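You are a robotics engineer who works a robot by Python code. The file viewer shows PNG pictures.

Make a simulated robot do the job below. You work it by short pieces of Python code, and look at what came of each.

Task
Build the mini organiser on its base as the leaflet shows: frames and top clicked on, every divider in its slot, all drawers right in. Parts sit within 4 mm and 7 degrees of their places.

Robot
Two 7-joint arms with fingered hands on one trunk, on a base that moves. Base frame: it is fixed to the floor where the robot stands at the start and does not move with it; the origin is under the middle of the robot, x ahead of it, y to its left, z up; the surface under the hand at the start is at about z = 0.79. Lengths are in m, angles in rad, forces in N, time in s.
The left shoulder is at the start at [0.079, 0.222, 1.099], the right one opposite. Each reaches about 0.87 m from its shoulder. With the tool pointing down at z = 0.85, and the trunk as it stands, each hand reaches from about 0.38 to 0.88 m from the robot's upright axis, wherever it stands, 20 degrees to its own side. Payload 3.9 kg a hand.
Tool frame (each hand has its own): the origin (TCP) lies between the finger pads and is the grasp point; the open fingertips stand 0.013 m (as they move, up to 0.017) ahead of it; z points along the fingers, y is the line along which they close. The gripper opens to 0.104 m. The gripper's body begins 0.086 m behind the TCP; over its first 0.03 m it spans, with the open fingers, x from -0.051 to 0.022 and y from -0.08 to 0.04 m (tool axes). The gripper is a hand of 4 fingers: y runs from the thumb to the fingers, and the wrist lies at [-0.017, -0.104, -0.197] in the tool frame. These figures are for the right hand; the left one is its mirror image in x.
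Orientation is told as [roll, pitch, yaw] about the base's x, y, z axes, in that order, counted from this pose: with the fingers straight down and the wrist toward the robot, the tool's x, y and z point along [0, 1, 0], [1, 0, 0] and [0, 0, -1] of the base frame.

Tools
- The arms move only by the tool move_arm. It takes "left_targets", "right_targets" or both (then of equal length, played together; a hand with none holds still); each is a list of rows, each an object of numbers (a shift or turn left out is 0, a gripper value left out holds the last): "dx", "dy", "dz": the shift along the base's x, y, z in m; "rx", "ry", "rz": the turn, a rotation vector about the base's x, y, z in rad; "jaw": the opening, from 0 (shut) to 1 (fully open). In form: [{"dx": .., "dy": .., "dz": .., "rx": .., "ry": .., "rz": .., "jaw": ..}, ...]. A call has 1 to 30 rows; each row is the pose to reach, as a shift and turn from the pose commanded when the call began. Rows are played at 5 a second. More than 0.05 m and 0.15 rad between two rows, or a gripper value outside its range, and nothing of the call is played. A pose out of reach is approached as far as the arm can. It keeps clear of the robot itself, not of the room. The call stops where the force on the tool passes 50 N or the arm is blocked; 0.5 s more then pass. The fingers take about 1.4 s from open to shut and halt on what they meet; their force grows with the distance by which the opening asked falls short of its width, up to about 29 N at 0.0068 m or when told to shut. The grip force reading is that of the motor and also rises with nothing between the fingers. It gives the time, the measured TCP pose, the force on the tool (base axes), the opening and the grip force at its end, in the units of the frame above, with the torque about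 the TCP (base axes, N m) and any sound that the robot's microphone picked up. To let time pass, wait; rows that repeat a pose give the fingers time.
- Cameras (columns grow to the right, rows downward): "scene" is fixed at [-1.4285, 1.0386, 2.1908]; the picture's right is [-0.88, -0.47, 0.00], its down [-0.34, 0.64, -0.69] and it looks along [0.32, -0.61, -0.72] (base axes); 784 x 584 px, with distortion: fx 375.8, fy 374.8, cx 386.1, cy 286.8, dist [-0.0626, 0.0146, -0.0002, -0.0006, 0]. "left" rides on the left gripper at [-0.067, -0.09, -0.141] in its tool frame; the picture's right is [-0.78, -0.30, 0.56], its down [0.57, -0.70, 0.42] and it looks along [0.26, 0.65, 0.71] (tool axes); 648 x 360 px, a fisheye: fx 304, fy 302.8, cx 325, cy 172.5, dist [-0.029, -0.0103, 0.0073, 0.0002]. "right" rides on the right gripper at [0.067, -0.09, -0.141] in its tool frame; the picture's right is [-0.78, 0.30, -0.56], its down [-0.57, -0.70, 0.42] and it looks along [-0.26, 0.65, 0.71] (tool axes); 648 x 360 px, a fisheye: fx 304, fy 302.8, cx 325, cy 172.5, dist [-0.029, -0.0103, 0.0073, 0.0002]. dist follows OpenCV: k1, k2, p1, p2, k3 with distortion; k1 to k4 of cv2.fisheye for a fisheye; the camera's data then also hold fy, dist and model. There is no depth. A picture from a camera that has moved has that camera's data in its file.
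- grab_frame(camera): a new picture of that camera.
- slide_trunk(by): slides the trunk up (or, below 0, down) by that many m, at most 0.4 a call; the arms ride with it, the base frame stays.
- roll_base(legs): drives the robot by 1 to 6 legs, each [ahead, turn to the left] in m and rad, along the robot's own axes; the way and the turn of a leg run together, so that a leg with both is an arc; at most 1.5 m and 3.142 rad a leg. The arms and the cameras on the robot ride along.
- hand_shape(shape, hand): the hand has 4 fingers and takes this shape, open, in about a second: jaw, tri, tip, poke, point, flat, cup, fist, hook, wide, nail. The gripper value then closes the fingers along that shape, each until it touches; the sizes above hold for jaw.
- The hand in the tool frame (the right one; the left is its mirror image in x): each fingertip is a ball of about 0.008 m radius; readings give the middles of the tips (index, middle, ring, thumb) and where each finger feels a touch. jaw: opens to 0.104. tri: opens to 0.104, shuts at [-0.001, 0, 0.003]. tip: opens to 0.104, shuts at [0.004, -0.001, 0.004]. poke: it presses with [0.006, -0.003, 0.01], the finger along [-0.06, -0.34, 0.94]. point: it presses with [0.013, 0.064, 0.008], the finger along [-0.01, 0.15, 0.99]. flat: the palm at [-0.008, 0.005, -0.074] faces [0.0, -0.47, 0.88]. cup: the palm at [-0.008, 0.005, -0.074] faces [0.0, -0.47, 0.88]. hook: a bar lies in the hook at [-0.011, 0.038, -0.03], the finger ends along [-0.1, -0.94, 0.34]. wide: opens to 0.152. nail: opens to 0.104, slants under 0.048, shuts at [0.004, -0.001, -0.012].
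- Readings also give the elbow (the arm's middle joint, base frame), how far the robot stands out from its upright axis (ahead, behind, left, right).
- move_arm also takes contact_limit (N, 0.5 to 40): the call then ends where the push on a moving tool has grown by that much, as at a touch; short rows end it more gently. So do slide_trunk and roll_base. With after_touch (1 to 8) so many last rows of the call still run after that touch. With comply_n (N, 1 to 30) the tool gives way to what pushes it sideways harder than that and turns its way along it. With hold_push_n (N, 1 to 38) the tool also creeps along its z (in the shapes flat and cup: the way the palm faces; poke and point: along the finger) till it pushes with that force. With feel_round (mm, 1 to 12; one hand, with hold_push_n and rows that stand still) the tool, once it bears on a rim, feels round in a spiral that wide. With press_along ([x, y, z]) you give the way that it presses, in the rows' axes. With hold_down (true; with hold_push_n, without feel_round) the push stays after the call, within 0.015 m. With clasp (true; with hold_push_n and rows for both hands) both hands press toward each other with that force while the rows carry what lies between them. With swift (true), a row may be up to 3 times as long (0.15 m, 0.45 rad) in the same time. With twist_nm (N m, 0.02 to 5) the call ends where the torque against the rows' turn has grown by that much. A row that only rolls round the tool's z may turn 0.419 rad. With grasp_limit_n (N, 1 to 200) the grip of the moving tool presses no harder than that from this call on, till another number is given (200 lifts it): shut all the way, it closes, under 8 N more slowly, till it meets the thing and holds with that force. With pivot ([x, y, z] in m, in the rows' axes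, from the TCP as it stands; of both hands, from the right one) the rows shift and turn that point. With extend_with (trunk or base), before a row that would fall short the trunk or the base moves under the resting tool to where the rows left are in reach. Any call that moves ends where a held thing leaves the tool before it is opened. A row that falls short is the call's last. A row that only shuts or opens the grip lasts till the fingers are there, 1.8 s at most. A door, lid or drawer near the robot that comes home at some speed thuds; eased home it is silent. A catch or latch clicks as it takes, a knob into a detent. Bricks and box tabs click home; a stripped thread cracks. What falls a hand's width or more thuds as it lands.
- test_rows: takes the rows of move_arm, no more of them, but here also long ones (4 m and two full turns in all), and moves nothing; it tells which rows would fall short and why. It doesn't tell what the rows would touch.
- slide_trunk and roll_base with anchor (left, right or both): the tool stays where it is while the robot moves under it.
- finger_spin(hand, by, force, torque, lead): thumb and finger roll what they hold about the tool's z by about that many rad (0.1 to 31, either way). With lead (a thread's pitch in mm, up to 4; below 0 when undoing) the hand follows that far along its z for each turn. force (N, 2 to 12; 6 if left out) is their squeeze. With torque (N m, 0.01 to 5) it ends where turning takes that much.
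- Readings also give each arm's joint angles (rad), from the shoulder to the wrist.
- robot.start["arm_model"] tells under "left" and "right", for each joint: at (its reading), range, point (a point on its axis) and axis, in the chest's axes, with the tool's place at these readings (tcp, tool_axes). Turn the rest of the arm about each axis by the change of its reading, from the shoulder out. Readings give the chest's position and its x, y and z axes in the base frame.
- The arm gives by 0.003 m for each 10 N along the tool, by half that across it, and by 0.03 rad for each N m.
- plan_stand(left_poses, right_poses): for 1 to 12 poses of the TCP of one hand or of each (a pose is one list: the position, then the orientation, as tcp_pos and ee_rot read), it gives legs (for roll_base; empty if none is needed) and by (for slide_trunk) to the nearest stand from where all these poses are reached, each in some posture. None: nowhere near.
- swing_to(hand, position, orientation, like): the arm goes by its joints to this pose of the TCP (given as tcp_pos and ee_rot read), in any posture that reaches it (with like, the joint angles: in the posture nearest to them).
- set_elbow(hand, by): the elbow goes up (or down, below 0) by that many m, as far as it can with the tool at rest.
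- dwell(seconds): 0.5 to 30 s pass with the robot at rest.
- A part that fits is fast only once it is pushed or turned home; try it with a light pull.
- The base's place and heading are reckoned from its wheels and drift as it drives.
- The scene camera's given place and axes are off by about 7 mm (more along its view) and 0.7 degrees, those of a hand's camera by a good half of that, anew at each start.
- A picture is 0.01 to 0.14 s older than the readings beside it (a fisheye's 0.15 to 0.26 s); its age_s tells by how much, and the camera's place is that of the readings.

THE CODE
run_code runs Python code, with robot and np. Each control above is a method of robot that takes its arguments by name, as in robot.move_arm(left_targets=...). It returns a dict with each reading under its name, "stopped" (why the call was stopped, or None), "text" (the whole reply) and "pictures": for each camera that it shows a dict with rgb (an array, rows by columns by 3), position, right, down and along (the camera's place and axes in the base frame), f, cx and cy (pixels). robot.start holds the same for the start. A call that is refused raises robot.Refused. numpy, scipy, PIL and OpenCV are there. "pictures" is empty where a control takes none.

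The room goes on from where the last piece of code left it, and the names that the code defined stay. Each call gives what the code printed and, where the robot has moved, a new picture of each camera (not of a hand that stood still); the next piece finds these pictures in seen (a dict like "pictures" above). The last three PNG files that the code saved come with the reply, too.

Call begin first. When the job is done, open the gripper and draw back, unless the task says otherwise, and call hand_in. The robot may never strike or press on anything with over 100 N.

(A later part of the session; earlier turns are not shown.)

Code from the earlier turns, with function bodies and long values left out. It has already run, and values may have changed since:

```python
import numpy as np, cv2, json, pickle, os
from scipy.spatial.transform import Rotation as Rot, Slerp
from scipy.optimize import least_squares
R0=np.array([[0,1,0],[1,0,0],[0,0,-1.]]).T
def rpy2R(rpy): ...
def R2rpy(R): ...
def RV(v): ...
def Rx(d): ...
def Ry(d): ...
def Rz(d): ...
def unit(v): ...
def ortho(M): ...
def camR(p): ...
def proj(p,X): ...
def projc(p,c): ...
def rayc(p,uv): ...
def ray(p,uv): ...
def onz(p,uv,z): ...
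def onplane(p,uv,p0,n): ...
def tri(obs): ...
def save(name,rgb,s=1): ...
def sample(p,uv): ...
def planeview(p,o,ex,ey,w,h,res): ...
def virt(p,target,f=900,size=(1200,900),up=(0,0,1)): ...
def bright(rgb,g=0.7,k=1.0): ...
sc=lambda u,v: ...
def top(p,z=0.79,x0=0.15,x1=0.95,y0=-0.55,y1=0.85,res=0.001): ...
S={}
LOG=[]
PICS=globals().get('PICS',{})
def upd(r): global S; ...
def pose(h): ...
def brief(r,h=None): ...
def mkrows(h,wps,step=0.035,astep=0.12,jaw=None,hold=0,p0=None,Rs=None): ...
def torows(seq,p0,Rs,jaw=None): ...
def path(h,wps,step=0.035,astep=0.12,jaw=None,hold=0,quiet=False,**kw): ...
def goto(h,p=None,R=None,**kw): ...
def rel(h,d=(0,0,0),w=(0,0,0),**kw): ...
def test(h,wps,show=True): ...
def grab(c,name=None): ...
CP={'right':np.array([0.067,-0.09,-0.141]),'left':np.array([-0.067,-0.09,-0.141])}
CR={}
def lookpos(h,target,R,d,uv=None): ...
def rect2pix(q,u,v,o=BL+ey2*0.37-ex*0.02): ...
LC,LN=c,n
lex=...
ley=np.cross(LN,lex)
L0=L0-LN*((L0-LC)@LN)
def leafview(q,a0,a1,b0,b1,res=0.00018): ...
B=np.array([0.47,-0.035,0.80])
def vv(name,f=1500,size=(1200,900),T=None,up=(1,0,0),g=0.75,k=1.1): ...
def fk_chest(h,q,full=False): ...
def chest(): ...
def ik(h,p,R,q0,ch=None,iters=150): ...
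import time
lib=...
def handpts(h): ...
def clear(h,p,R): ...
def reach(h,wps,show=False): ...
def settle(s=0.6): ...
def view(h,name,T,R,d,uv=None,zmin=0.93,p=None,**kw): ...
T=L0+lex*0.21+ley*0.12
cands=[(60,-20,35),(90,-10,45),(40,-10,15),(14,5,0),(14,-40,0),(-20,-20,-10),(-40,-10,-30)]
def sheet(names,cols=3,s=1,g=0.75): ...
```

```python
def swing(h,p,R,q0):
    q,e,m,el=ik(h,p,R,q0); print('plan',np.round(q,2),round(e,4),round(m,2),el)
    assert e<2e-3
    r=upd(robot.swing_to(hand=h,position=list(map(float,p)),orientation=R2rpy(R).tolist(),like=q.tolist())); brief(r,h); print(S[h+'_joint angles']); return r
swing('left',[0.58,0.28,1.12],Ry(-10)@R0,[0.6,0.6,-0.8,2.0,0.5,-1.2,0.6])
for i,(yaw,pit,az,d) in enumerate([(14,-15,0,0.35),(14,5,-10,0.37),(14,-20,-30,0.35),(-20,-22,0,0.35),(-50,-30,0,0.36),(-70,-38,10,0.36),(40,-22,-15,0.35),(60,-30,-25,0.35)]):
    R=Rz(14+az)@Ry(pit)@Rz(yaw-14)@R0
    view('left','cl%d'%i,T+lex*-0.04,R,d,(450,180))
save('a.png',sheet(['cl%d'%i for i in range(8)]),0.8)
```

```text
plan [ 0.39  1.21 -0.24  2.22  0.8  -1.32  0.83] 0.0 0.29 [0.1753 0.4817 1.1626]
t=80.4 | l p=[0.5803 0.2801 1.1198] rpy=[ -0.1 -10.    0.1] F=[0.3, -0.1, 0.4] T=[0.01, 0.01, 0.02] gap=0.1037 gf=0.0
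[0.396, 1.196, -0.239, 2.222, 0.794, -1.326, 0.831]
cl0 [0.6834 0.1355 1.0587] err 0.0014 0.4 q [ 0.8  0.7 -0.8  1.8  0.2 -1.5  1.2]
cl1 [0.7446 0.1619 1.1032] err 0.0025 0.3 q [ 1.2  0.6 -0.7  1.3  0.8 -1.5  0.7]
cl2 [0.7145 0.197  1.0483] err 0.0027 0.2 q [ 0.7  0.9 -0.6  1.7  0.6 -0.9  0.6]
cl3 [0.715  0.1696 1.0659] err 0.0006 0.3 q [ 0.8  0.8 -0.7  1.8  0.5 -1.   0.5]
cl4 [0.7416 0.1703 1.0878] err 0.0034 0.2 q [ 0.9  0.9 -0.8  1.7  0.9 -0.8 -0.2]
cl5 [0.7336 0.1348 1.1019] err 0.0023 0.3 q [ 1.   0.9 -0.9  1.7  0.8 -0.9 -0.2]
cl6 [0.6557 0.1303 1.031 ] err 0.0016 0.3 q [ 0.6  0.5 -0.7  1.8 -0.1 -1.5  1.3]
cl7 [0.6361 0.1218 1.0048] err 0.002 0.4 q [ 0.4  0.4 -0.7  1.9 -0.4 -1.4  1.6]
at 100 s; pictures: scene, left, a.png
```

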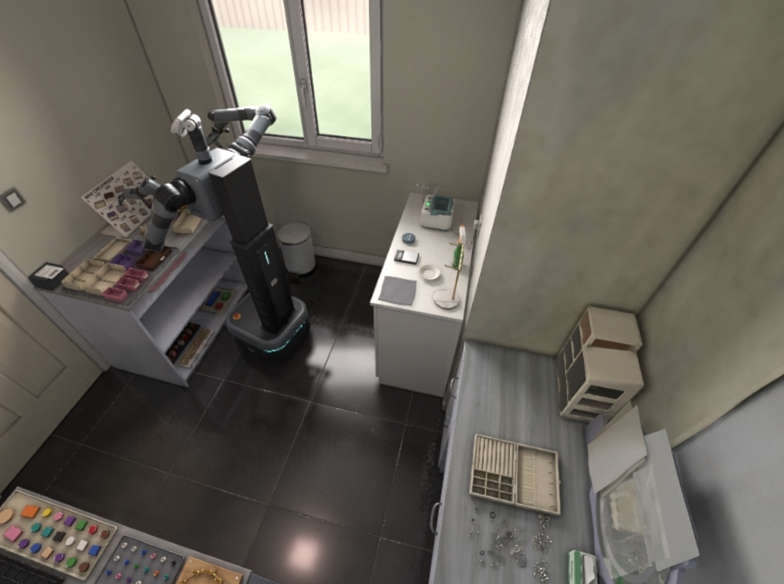

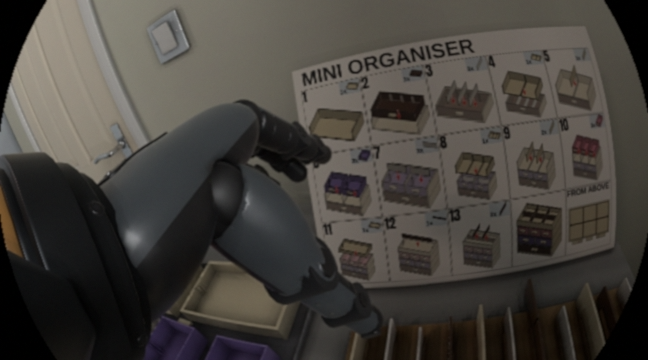

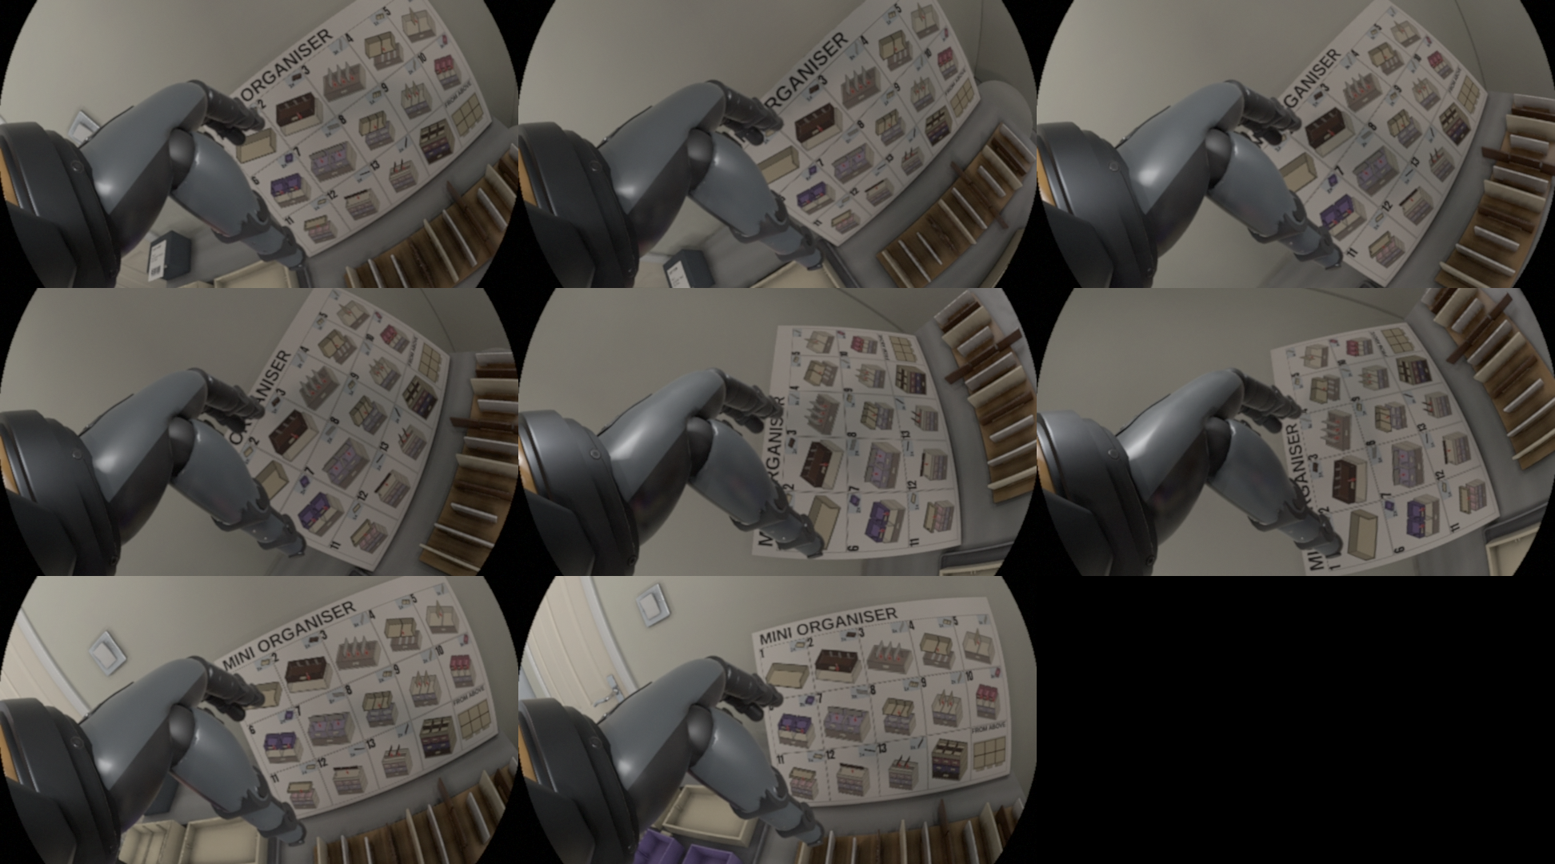

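```python
lib=r'''
HE=globals().get('HE',{'left':np.zeros(6),'right':np.zeros(6),'scene':np.zeros(6)})
def cor(p,he=None,extra=None):
    if p.get('cor'): 
        if extra is None: return p
        he=np.zeros(6)
    he=HE[p['cam']] if he is None else he
    q=dict(p); R=camR(p); pos=p['position']+R@he[:3]; R=R@RV(he[3:6])
    if extra is not None: pos=pos+extra[:3]; R=RV(extra[3:6])@R
    q.update(position=pos,right=R[:,0],down=R[:,1],along=R[:,2],cor=True)
    if len(he)>6: q['f']=p['f']*(1+he[6]); q['fy']=p['fy']*(1+he[7]); q['cx']=p['cx']+he[8]*300; q['cy']=p['cy']+he[9]*300
    return q
def gray(rgb): return cv2.cvtColor(np.asarray(rgb).astype(np.float32),cv2.COLOR_RGB2GRAY)
'''
open('lib5.py','w').write(lib); exec(lib)
names=[n for n in PICS if n.startswith(('cr','cl','leaf','s_','rk'))]
res=0.0005
def lrect(q,o,e1,e2):
    u,v=np.meshgrid(np.arange(900)*res-0.02,0.34-np.arange(720)*res)
    uv=proj(q,o+u[...,None]*e1+v[...,None]*e2)
    ok=(uv[...,0]>3)&(uv[...,0]<644)&(uv[...,1]>3)&(uv[...,1]<356)&(np.hypot(uv[...,0]-325,uv[...,1]-172)<305)
    g=gray(sample(q,uv)); g=cv2.GaussianBlur(g,(0,0),1.5)-cv2.GaussianBlur(g,(0,0),12)
    return g,ok
def subpk(m):
    _,mx,_,(x,y)=cv2.minMaxLoc(m)
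    if x<1 or y<1 or x>m.shape[1]-2 or y>m.shape[0]-2: return None
    g=np.array([m[y,x+1]-m[y,x-1],m[y+1,x]-m[y-1,x]])/2
    H=np.array([[m[y,x+1]+m[y,x-1]-2*mx,(m[y+1,x+1]+m[y-1,x-1]-m[y+1,x-1]-m[y-1,x+1])/4],[0,m[y+1,x]+m[y-1,x]-2*mx]]);H[1,0]=H[0,1]
    d=-np.linalg.solve(H,g)
    return mx,x+d[0],y+d[1]
pl=np.zeros(3); EX={n:np.zeros(6) for n in names}
def plane(pl):
    Q=RV(lex*pl[1]+ley*pl[2]); return L0+LN*pl[0],Q@lex,Q@ley
def match(sr):
    o,e1,e2=plane(pl)
    ref,rok=lrect(cor(PICS['cr6'],extra=EX['cr6']),o,e1,e2)
    cs=cv2.goodFeaturesToTrack(ref,150,0.03,45,blockSize=15)[:,0].astype(int)
    cs=[c for c in cs if 70<c[0]<840 and 90<c[1]<650]
    obs=[]; hw=26
    for n in names:
        q=cor(PICS[n],extra=EX[n]); g,ok=lrect(q,o,e1,e2)
        for j,(x,y) in enumerate(cs):
            if not ok[y-hw:y+hw+1,x-hw:x+hw+1].all() or not rok[y-hw:y+hw+1,x-hw:x+hw+1].all(): continue
            m=cv2.matchTemplate(g[y-hw-sr:y+hw+sr+1,x-hw-sr:x+hw+sr+1],ref[y-hw:y+hw+1,x-hw:x+hw+1],cv2.TM_CCOEFF_NORMED)
            pk=subpk(m)
            if pk is None or pk[0]<0.88: continue
            a=(x+pk[1]-sr)*res-0.02; b=0.34-(y+pk[2]-sr)*res
            obs.append((n,j,proj(q,o+a*e1+b*e2)))
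    ab=np.array([[x*res-0.02,0.34-y*res] for x,y in cs])
    return obs,ab
def ba(obs,ab,intr=False,sp=0.0003,sw=0.0007):
    nh=10 if intr else 6
    by={n:[o for o in obs if o[0]==n] for n in names}; by={n:(np.array([o[1] for o in v]),np.array([o[2] for o in v])) for n,v in by.items() if len(v)>5}
    ns=list(by)
    def unpack(x):
        return {'left':x[:nh],'right':x[nh:2*nh]},x[2*nh:2*nh+3],{n:x[2*nh+3+6*i:2*nh+9+6*i] for i,n in enumerate(ns)},x[2*nh+3+6*len(ns):].reshape(-1,2)
    def f(x,per=False):
        he,pl_,ex_,d=unpack(x); o,e1,e2=plane(pl_); A=ab+d; X=o+A[:,:1]*e1+A[:,1:]*e2; out=[]
        for n in ns:
            j,uv=by[n]; out.append(((proj(cor(PICS[n],he[PICS[n]['cam']],ex_[n]),X[j])-uv)/0.3).ravel())
        if per: return out
        out+=[np.r_[ex_[n][:3]/sp,ex_[n][3:]/sw] for n in ns]+[d.ravel()/0.02]+[np.r_[he[h][:3]/0.005,he[h][3:]/0.01] for h in he]
        return np.concatenate(out)
    x0=np.zeros(2*nh+3+6*len(ns)+ab.size)
    x0[:6]=HE['left'][:6]; x0[nh:nh+6]=HE['right'][:6]; x0[2*nh:2*nh+3]=pl
    s=least_squares(f,x0,loss='soft_l1',x_scale=0.001,max_nfev=25)
    he,pl_,ex_,d=unpack(s.x); per=f(s.x,True)
    cov=np.linalg.inv(s.jac.T@s.jac); sd=np.sqrt(np.diag(cov))
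    print('cost',s.cost,'n',len(obs)); print('L',he['left']*1000,sd[:nh]*1000);print('R',he['right']*1000,sd[nh:2*nh]*1000);print(pl_)
    return he,pl_,ex_,{n:(len(p)//2,round(float(np.sqrt(np.mean(p**2))*0.3),2)) for n,p in zip(ns,per)}
t=time.time()
for sr in(24,8):
    obs,ab=match(sr); he,pl,ex_,per=ba(obs,ab); HE.update(he); EX.update(ex_)
for n in per: print(n,per[n],np.round(EX[n]*1000,1))
print(time.time()-t)
```

```text
cost 196.34895572294954 n 1741
L [-2.5564  0.2515 -4.1459 -4.1378 -5.9874 -3.1451] [0.3784 0.3504 0.4923 0.7521 0.7278 0.8725]
R [ 0.1101  2.0043 -0.3752 -6.5368 -4.3406  2.9211] [0.3455 0.3205 0.4263 0.6951 0.607  0.8074]
[-0.0032 -0.0344  0.0055]
cost 209.73682390528342 n 1818
L [-2.5138  0.3102 -4.1236 -4.2013 -5.8353 -3.3734] [0.3802 0.3527 0.4893 0.7636 0.7258 0.8671]
R [ 0.0501  2.108  -0.4056 -6.5471 -4.2106  2.8044] [0.344  0.3213 0.4225 0.6976 0.603  0.8074]
[-0.0032 -0.0347  0.0056]
s_r (74, 0.07) [-0.4  0.  -0.   1.   1.9 -0.6]
s_l (34, 0.07) [-0.1  0.1 -0.2  1.2  1.4 -0.2]
leaf0 (86, 0.07) [ 0.8 -0.2 -1.3 -0.6  0.1  0.4]
leaf_topR (68, 0.06) [-0.2 -0.2  0.7 -2.7 -0.8  2.1]
leaf_topL (60, 0.09) [ 0.1 -1.   0.6  0.1 -0.1 -0.9]
leaf_botL (56, 0.06) [ 1.6  0.9  0.2  0.4 -0.2  0.1]
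leaf_botR (56, 0.06) [ 0.1 -1.   1.2  0.2 -0.6 -0.2]
rk0 (18, 0.08) [-0.1  0.2  0.4  0.8 -0.3  0.3]
rk1 (38, 0.06) [ 0.1  0.5  0.  -0.2 -0.4  2. ]
rk2 (22, 0.05) [ 0.1 -0.4  0.4 -1.6 -1.4 -0.3]
cr0 (86, 0.09) [-0.   0.  -0.7  0.   0.6 -1.3]
cr1 (86, 0.05) [ 0.9 -0.9 -0.4 -1.2 -0.2 -0.4]
cr3 (84, 0.07) [-0.5 -0.4  0.1  0.5  0.7 -0.1]
cr4 (80, 0.09) [-0.   0.1 -0.  -1.9 -1.   0.5]
cr5 (85, 0.18) [-0.3  0.4  0.   0.3  0.3 -0.9]
cr6 (95, 0.07) [-0.1 -0.  -0.5 -0.9  0.6  0. ]
cr7 (93, 0.07) [ 0.4  0.5 -0.3  1.6  0.1  0.5]
cl0 (87, 0.08) [-0.6 -0.2  0.8 -0.3 -0.1  0.1]
cl1 (84, 0.05) [ 0.1  0.1  0.1 -0.4 -0.2  0.6]
cl2 (85, 0.12) [-1.1  0.6  0.7  0.1 -0.   0.2]
cl3 (87, 0.05) [-0.8  0.  -0.1  0.4  0.5 -0.9]
cl4 (84, 0.1) [ 0.  -0.2  0.  -1.5  0.1 -0.2]
cl5 (85, 0.13) [-0.1 -0.3 -1.2  0.5  1.3 -0.8]
cl6 (92, 0.07) [ 0.7  0.6 -0.8  1.5  0.2  0.8]
cl7 (93, 0.11) [ 0.6  0.3 -0.3 -0.1 -0.2  1. ]
86.47665810585022
at 100 s; pictures: none, as the robot has not moved
```

```python
for n in names:
    p=PICS[n]; h=p['cam']
    print(n,np.round((p['R'].T@(p['position']-p['tcp']))*1000,1),np.round(Rot.from_matrix(CR[h].T@p['R'].T@camR(p)).as_rotvec()*1000,1),p['age_s'])
he,pl,ex_,per=ba(obs,ab,sp=0.001,sw=0.0015); HE.update(he); EX.update(ex_)
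for n in per:
    p=PICS[n]; e=EX[n]; dtcp=e[:3]+np.cross(e[3:],p['tcp']-p['position'])
    print(n,per[n],np.round(e*1000,1),'at tcp',np.round(dtcp*1000,1))
pickle.dump(HE,open('HE.pk','wb'))
```

```text
s_r [  66.7  -90.9 -140.4] [-0. -0. -0.] 0.225
s_l [ -67.7  -89.2 -139.9] [0. 0. 0.] 0.239
leaf0 [  69.1  -90.  -140.8] [-2.8 -3.   1.7] 0.226
leaf_topR [  68.7  -89.8 -137.6] [-3.7 -0.6  5.4] 0.237
leaf_topL [  66.   -90.8 -138.3] [ 1.3 -3.3  3.5] 0.221
leaf_botL [  66.   -90.5 -139.7] [ 1.4 -2.7  3.1] 0.222
leaf_botR [  67.3  -91.8 -138. ] [-1.4 -3.5  1.9] 0.223
rk0 [  66.3  -90.2 -138.8] [-3.8  0.3  1.7] 0.24
rk1 [  66.7  -90.6 -138.5] [-1.4 -1.7  2.4] 0.224
rk2 [  67.3  -90.7 -139.2] [-3.9 -2.5  2.3] 0.227
cr0 [  66.7  -89.8 -139.6] [-3.5 -1.9 -0.2] 0.219
cr1 [  67.4  -89.7 -140.3] [-1.6 -1.   5.9] 0.219
cr3 [  66.8  -88.6 -138.1] [ 0.1 -1.4  2.4] 0.22
cr4 [  67.   -90.5 -140.3] [-2.  -3.3  5. ] 0.238
cr5 [  67.2  -89.2 -140.1] [-0.2 -2.1  1.9] 0.239
cr6 [  67.9  -90.7 -139.5] [ 1.1 -0.9  5. ] 0.24
cr7 [  66.4  -88.5 -140.7] [-2.7 -0.8  1.7] 0.224
cl0 [ -67.7  -89.7 -139.3] [-0.7  0.1  1.5] 0.22
cl1 [ -68.   -90.4 -141.5] [-1.   0.3  3.2] 0.228
cl2 [ -67.3  -88.4 -139.1] [2.3 2.8 1.3] 0.229
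cl3 [ -67.3  -88.3 -140.4] [-0.9 -1.5 -0.4] 0.229
cl4 [ -67.5  -89.3 -141.7] [-2.1  1.6  5.2] 0.213
cl5 [ -65.   -90.6 -141.2] [0.2 0.3 1.7] 0.214
cl6 [ -68.3  -91.  -141.5] [-1.2  1.8  0.5] 0.216
cl7 [ -67.5  -91.  -140.2] [-0.8  1.7  3.8] 0.216
cost 126.5179780820231 n 1818
L [-2.2312  0.5296 -3.8481 -3.773  -6.1133 -3.2407] [0.7303 0.6504 0.9856 1.1203 1.0268 1.4141]
R [-0.2505  2.1943 -0.1215 -6.4841 -3.9832  2.9521] [0.6854 0.5977 0.8823 1.1059 0.8818 1.2857]
[-0.0034 -0.0345  0.0055]
s_r (74, 0.06) [-0.6  0.1 -0.2  1.3  1.3 -1. ] at tcp [-0.8  0.2 -0.4]
s_l (34, 0.06) [-0.2  0.1 -0.3  1.6  0.7 -0.5] at tcp [-0.3  0.3 -0.3]
leaf0 (86, 0.06) [ 1.  -0.4 -1.3 -0.2  0.6  0.9] at tcp [ 1.  -0.3 -1.3]
leaf_topR (68, 0.05) [-0.3 -0.4  0.7 -2.6 -1.   2.5] at tcp [-0.1 -0.1  0.9]
leaf_topL (60, 0.09) [ 0.2 -1.2  0.8  0.1  0.4 -0.8] at tcp [ 0.1 -1.3  0.7]
leaf_botL (56, 0.05) [ 1.6  0.9  0.3  0.3  0.  -0.1] at tcp [1.6 0.9 0.3]
leaf_botR (56, 0.06) [ 0.  -1.2  1.2  0.6 -0.8  0.2] at tcp [ 0.1 -1.1  1.3]
rk0 (18, 0.05) [-0.3  0.2  0.8  1.1 -0.1 -0.1] at tcp [-0.3  0.4  0.7]
rk1 (38, 0.05) [ 0.3  1.1 -0.  -0.9 -0.6  0.9] at tcp [0.4 1.1 0.1]
rk2 (22, 0.05) [ 0.3 -0.4  0.7 -1.4 -0.8  0.1] at tcp [ 0.5 -0.6  0.9]
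cr0 (86, 0.09) [-0.1  0.1 -0.8  0.   0.3 -1.5] at tcp [ 0.  -0.1 -0.8]
cr1 (86, 0.05) [ 0.9 -0.9 -0.5 -1.  -0.4 -0.3] at tcp [ 0.9 -1.1 -0.5]
cr3 (84, 0.07) [-0.5 -0.6  0.1  0.9  0.7  0.1] at tcp [-0.6 -0.5  0. ]
cr4 (80, 0.08) [-0.3  0.1 -0.  -2.  -1.8  0.3] at tcp [ 0.  -0.1  0.2]
cr5 (85, 0.18) [-0.3  0.6  0.   0.2  0.3 -1.5] at tcp [-0.5  0.5 -0. ]
cr6 (95, 0.07) [-0.2  0.  -0.5 -0.9  0.4 -0.1] at tcp [-0.3 -0.1 -0.5]
cr7 (93, 0.07) [ 0.3  0.4 -0.4  1.7 -0.2  0.4] at tcp [ 0.4  0.7 -0.5]
cl0 (87, 0.07) [-0.6 -0.3  0.8 -0.2 -0.2  0.5] at tcp [-0.6 -0.3  0.8]
cl1 (84, 0.05) [ 0.3  0.1  0.2 -0.6 -0.1  0.6] at tcp [0.2 0.1 0.1]
cl2 (85, 0.12) [-1.2  0.7  0.8  0.2  0.1  0.3] at tcp [-1.2  0.7  0.8]
cl3 (87, 0.05) [-0.8  0.1 -0.1  0.4  0.3 -1. ] at tcp [-0.8 -0.1 -0.1]
cl4 (84, 0.1) [ 0.1 -0.2  0.1 -1.5  0.3 -0.1] at tcp [ 0.1 -0.4  0. ]
cl5 (85, 0.13) [-0.2 -0.5 -1.2  0.8  1.1 -0.6] at tcp [-0.3 -0.5 -1.4]
cl6 (92, 0.07) [ 0.8  0.7 -0.7  1.4  0.3  0.8] at tcp [ 0.7  0.9 -0.6]
cl7 (93, 0.11) [ 0.5  0.6 -0.4 -0.4 -0.7  0.7] at tcp [ 0.5  0.6 -0.4]
at 100 s; pictures: none, as the robot has not moved
```

```python
for h in('left','right'):
    ns=[n for n in names if PICS[n]['cam']==h]
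    CP[h]=np.mean([PICS[n]['R'].T@(PICS[n]['position']-PICS[n]['tcp']) for n in ns],0)
    CR[h]=ortho(np.mean([PICS[n]['R'].T@camR(PICS[n]) for n in ns],0)); print(CP[h])
def usetcp(p,w=1.0):
    if 'pos0' not in p: p['pos0']=p['position'].copy(); p['R0']=camR(p)
    h=p['cam']; pos=p['tcp']+p['R']@CP[h]; R=p['R']@CR[h]
    pos=w*pos+(1-w)*p['pos0']; R=ortho(w*R+(1-w)*p['R0'])
    p.update(position=pos,right=R[:,0],down=R[:,1],along=R[:,2])
for n in PICS: usetcp(PICS[n])
he,pl,ex_,per=ba(obs,ab,sp=0.001,sw=0.0015)
for n in per:
    p=PICS[n]; e=ex_[n]; dtcp=e[:3]+np.cross(e[3:],p['tcp']-p['position'])
    print(n,per[n],np.round(e*1000,1),'at tcp',np.round(dtcp*1000,1))
```

```text
[-0.0674 -0.0898 -0.1405]
[ 0.0671 -0.0901 -0.1394]
cost 129.7539433777917 n 1818
L [-1.954   0.8859 -3.31   -3.9402 -5.8261 -3.1504] [0.7109 0.6352 0.9827 1.1548 1.0142 1.3992]
R [-0.8908  2.2224  0.3471 -6.6003 -4.1379  2.9184] [0.69   0.5745 0.8883 1.085  0.9541 1.286 ]
[-0.0034 -0.0349  0.0055]
s_r (74, 0.06) [-1.  -0.1  0.8 -1.2  0.   0.6] at tcp [-1.  -0.2  0.8]
s_l (34, 0.06) [ 0.8 -0.2 -0.8  0.8 -0.1  0.5] at tcp [ 0.8  0.  -0.7]
leaf0 (86, 0.06) [ 0.   1.4 -0.1 -0.6  2.   1.5] at tcp [-0.2  1.5 -0.3]
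leaf_topR (68, 0.05) [ 0.2  1.3 -0.7 -0.3  0.1  0.1] at tcp [ 0.2  1.3 -0.7]
leaf_topL (60, 0.09) [ 0.3 -2.  -0.3  0.7  0.4  0.8] at tcp [ 0.3 -1.9 -0.4]
leaf_botL (56, 0.06) [ 1.3 -0.2  0.5  0.8 -1.   1.5] at tcp [1.4 0.1 0.7]
leaf_botR (56, 0.06) [-1.  -1.  -0.8  0.1  0.4  1.3] at tcp [-1.  -0.8 -0.8]
rk0 (18, 0.04) [-0.  -1.   0.1 -0.2 -0.1 -0.7] at tcp [-0.  -1.1  0.2]
rk1 (38, 0.05) [ 0.2  0.8 -0.6 -1.3 -0.2  0.8] at tcp [ 0.3  0.7 -0.5]
rk2 (22, 0.05) [-0.2 -0.   0.1  0.   0.1 -0.5] at tcp [-0.2 -0.   0.1]
cr0 (86, 0.09) [ 0.1  0.6 -0.2 -1.9 -1.4 -2.2] at tcp [ 0.4  0.2 -0.2]
cr1 (86, 0.05) [-0.1  0.  -0.   1.8  1.  -1.6] at tcp [-0.  -0.1 -0. ]
cr3 (84, 0.07) [ 1.2  0.4 -0.5  1.2 -0.1  0.9] at tcp [ 1.2  0.6 -0.5]
cr4 (80, 0.08) [-0.5  0.   0.7 -0.1 -0.6 -1.2] at tcp [-0.5 -0.1  0.8]
cr5 (85, 0.18) [ 0.   0.6  0.9 -0.7 -0.1 -0.4] at tcp [0.  0.5 1. ]
cr6 (95, 0.07) [-0.6  0.8 -0.1 -0.3 -1.4 -0.6] at tcp [-0.5  0.7  0.1]
cr7 (93, 0.07) [ 0.1 -1.2  0.3  0.7  0.5 -0.6] at tcp [-0.  -1.2  0.2]
cl0 (87, 0.07) [-0.1 -0.3 -0.3 -0.2 -0.2  1.1] at tcp [-0.2 -0.2 -0.3]
cl1 (84, 0.05) [-0.2 -0.3  1.   0.4  0.4 -0. ] at tcp [-0.2 -0.2  1. ]
cl2 (85, 0.12) [ 0.4  0.1  0.1 -1.5 -0.3 -1.8] at tcp [ 0.5 -0.3  0.1]
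cl3 (87, 0.05) [ 0.5 -0.2  0.3 -1.1 -1.2  1. ] at tcp [ 0.6 -0.1  0.4]
cl4 (84, 0.1) [-0.5 -0.6  0.8  1.4  0.6 -0.6] at tcp [-0.5 -0.6  0.6]
cl5 (85, 0.13) [ 0.1  0.9  0.4  0.3  0.4 -1. ] at tcp [0.1 0.7 0.3]
cl6 (92, 0.07) [-0.3 -0.3 -0.2 -0.3  0.4  1.1] at tcp [-0.4 -0.2 -0.3]
cl7 (93, 0.11) [-0.3 -0.  -1.1  0.4  0.5 -0.7] at tcp [-0.3 -0.1 -1.1]
at 100 s; pictures: none, as the robot has not moved
```

```python
for n in PICS: usetcp(PICS[n],0.5)
he,pl,ex_,per=ba(obs,ab,sp=0.0005,sw=0.0008); HE.update(he); EX.update(ex_)
print(np.array([ex_[n] for n in per]).std(0))
lib=r'''
def usetcp(p,w=0.5):
    if 'pos0' not in p: p['pos0']=p['position'].copy(); p['R0']=camR(p)
    h=p['cam']; pos=p['tcp']+p['R']@CP[h]; R=p['R']@CR[h]
    pos=w*pos+(1-w)*p['pos0']; R=ortho(w*R+(1-w)*p['R0'])
    p.update(position=pos,right=R[:,0],down=R[:,1],along=R[:,2])
def upd(r):
    for k,v in r.items():
        if k!='pictures': S[k]=v
    if 'left_tcp_pos' in r: LOG.append({k:v for k,v in r.items() if k not in('pictures','text')})
    return r
def grab(c,name=None):
    r=robot.grab_frame(camera=c)
    p=dict(r['pictures'][c]); p['cam']=c
    if c!='scene':
        p['tcp'],p['R']=pose(c); p['S']={k:v for k,v in S.items() if k!='text'}; usetcp(p)
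    if name:
        PICS[name]=p
        os.makedirs('pics',exist_ok=True); pickle.dump(p,open('pics/%s.pk'%name,'wb'))
    return p
def G(n): return cor(PICS[n])
def vv(name,f=1500,size=(1200,900),T=None,up=(1,0,0)):
    q=G(name); return virt(q,q['target'] if T is None else T,f,size,up)
def sheet(names,cols=3,g=0.75):
    ims=[bright(PICS[n]['rgb'],g) for n in names if n in PICS]
    while len(ims)%cols: ims.append(ims[0]*0)
    return np.vstack([np.hstack(ims[i:i+cols]) for i in range(0,len(ims),cols)])
def stretch(rgb,lo=1,hi=99.5,g=0.8):
    a=np.asarray(rgb).astype(float); l,h=np.percentile(a,lo),np.percentile(a,hi)
    return (255*np.clip((a-l)/(h-l),0,1)**g).astype(np.uint8)
'''
open('lib6.py','w').write(lib); exec(lib)
pickle.dump((HE,CP,CR),open('HE.pk','wb'))
goto('left',[0.55,0.25,1.02],Rz(14)@R0,jaw=0.1)
view('left','br0',[0.42,0.27,0.81],Rz(0)@R0,0.27,(430,170),zmin=0.88)
view('left','br1',[0.42,0.27,0.81],Rz(-60)@R0,0.27,(430,170),zmin=0.88)
view('left','pu0',[0.555,0.26,0.81],Rz(-60)@R0,0.26,(430,170),zmin=0.88)
view('left','tp0',[0.66,0.34,0.81],Rz(-40)@R0,0.27,(430,170),zmin=0.88)
view('left','tp1',[0.66,0.34,0.81],Rz(14)@R0,0.27,(430,170),zmin=0.88)
view('left','f20',[0.50,0.53,0.81],Rz(14)@R0,0.29,(430,170),zmin=0.88)
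view('left','f30',[0.62,0.56,0.81],Rz(14)@R0,0.29,(430,170),zmin=0.88)
save('a.png',stretch(vv('br0',1400)['rgb']));save('b.png',stretch(vv('tp0',1400)['rgb']));save('c.png',stretch(vv('f20',1400)['rgb']))
```

```text
cost 140.40286462025534 n 1818
L [-2.1232  0.6472 -3.6697 -3.7881 -5.873  -2.9714] [0.4264 0.4    0.5596 0.771  0.6927 0.9011]
R [-0.5492  2.1984  0.0818 -6.7166 -3.993   3.173 ] [0.4077 0.3543 0.5075 0.7267 0.5827 0.8393]
[-0.0034 -0.0348  0.0055]
[0.0004 0.0005 0.0004 0.0005 0.0003 0.0006]
t=102.0 | l p=[0.5484 0.2509 1.0193] rpy=[-0.1  0.2 13.8] F=[0.4, 0.5, 0.8] T=[0.01, -0.02, 0.01] gap=0.0153 gf=6.0 | left joints allow a turn about the tool's z of=[4.189, -0.524]
br0 [0.3716 0.3438 0.8999] err 0.0018 0.2 q [-0.7  0.8  0.   2.5  0.4 -1.   0.5]
br1 [0.4581 0.3478 0.9001] err 0.0013 0.1 q [-0.1  1.2 -0.1  2.   1.6 -1.  -0.8]
pu0 [0.5937 0.333  0.8934] err 0.0026 0.1 q [ 0.4  1.  -0.4  1.5  1.5 -1.2 -0.9]
tp0 [0.6727 0.4252 0.9007] err 0.0043 0.5 q [ 0.7  0.9 -0.4  1.   1.5 -1.1 -0.8]
tp1 [0.594  0.4019 0.9006] err 0.0035 0.4 q [ 0.2  1.  -0.4  1.8  0.6 -1.1  0.8]
f20 [0.4216 0.5858 0.9186] err 0.0031 0.1 q [-0.6  1.2  0.3  1.9  1.  -0.8  0.4]
f30 [0.5474 0.6169 0.9155] err 0.0038 0.2 q [ 0.1  1.3 -0.1  1.4  1.1 -0.8  0.2]
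at 121 s; pictures: scene, left, a.png, b.png, c.png
```

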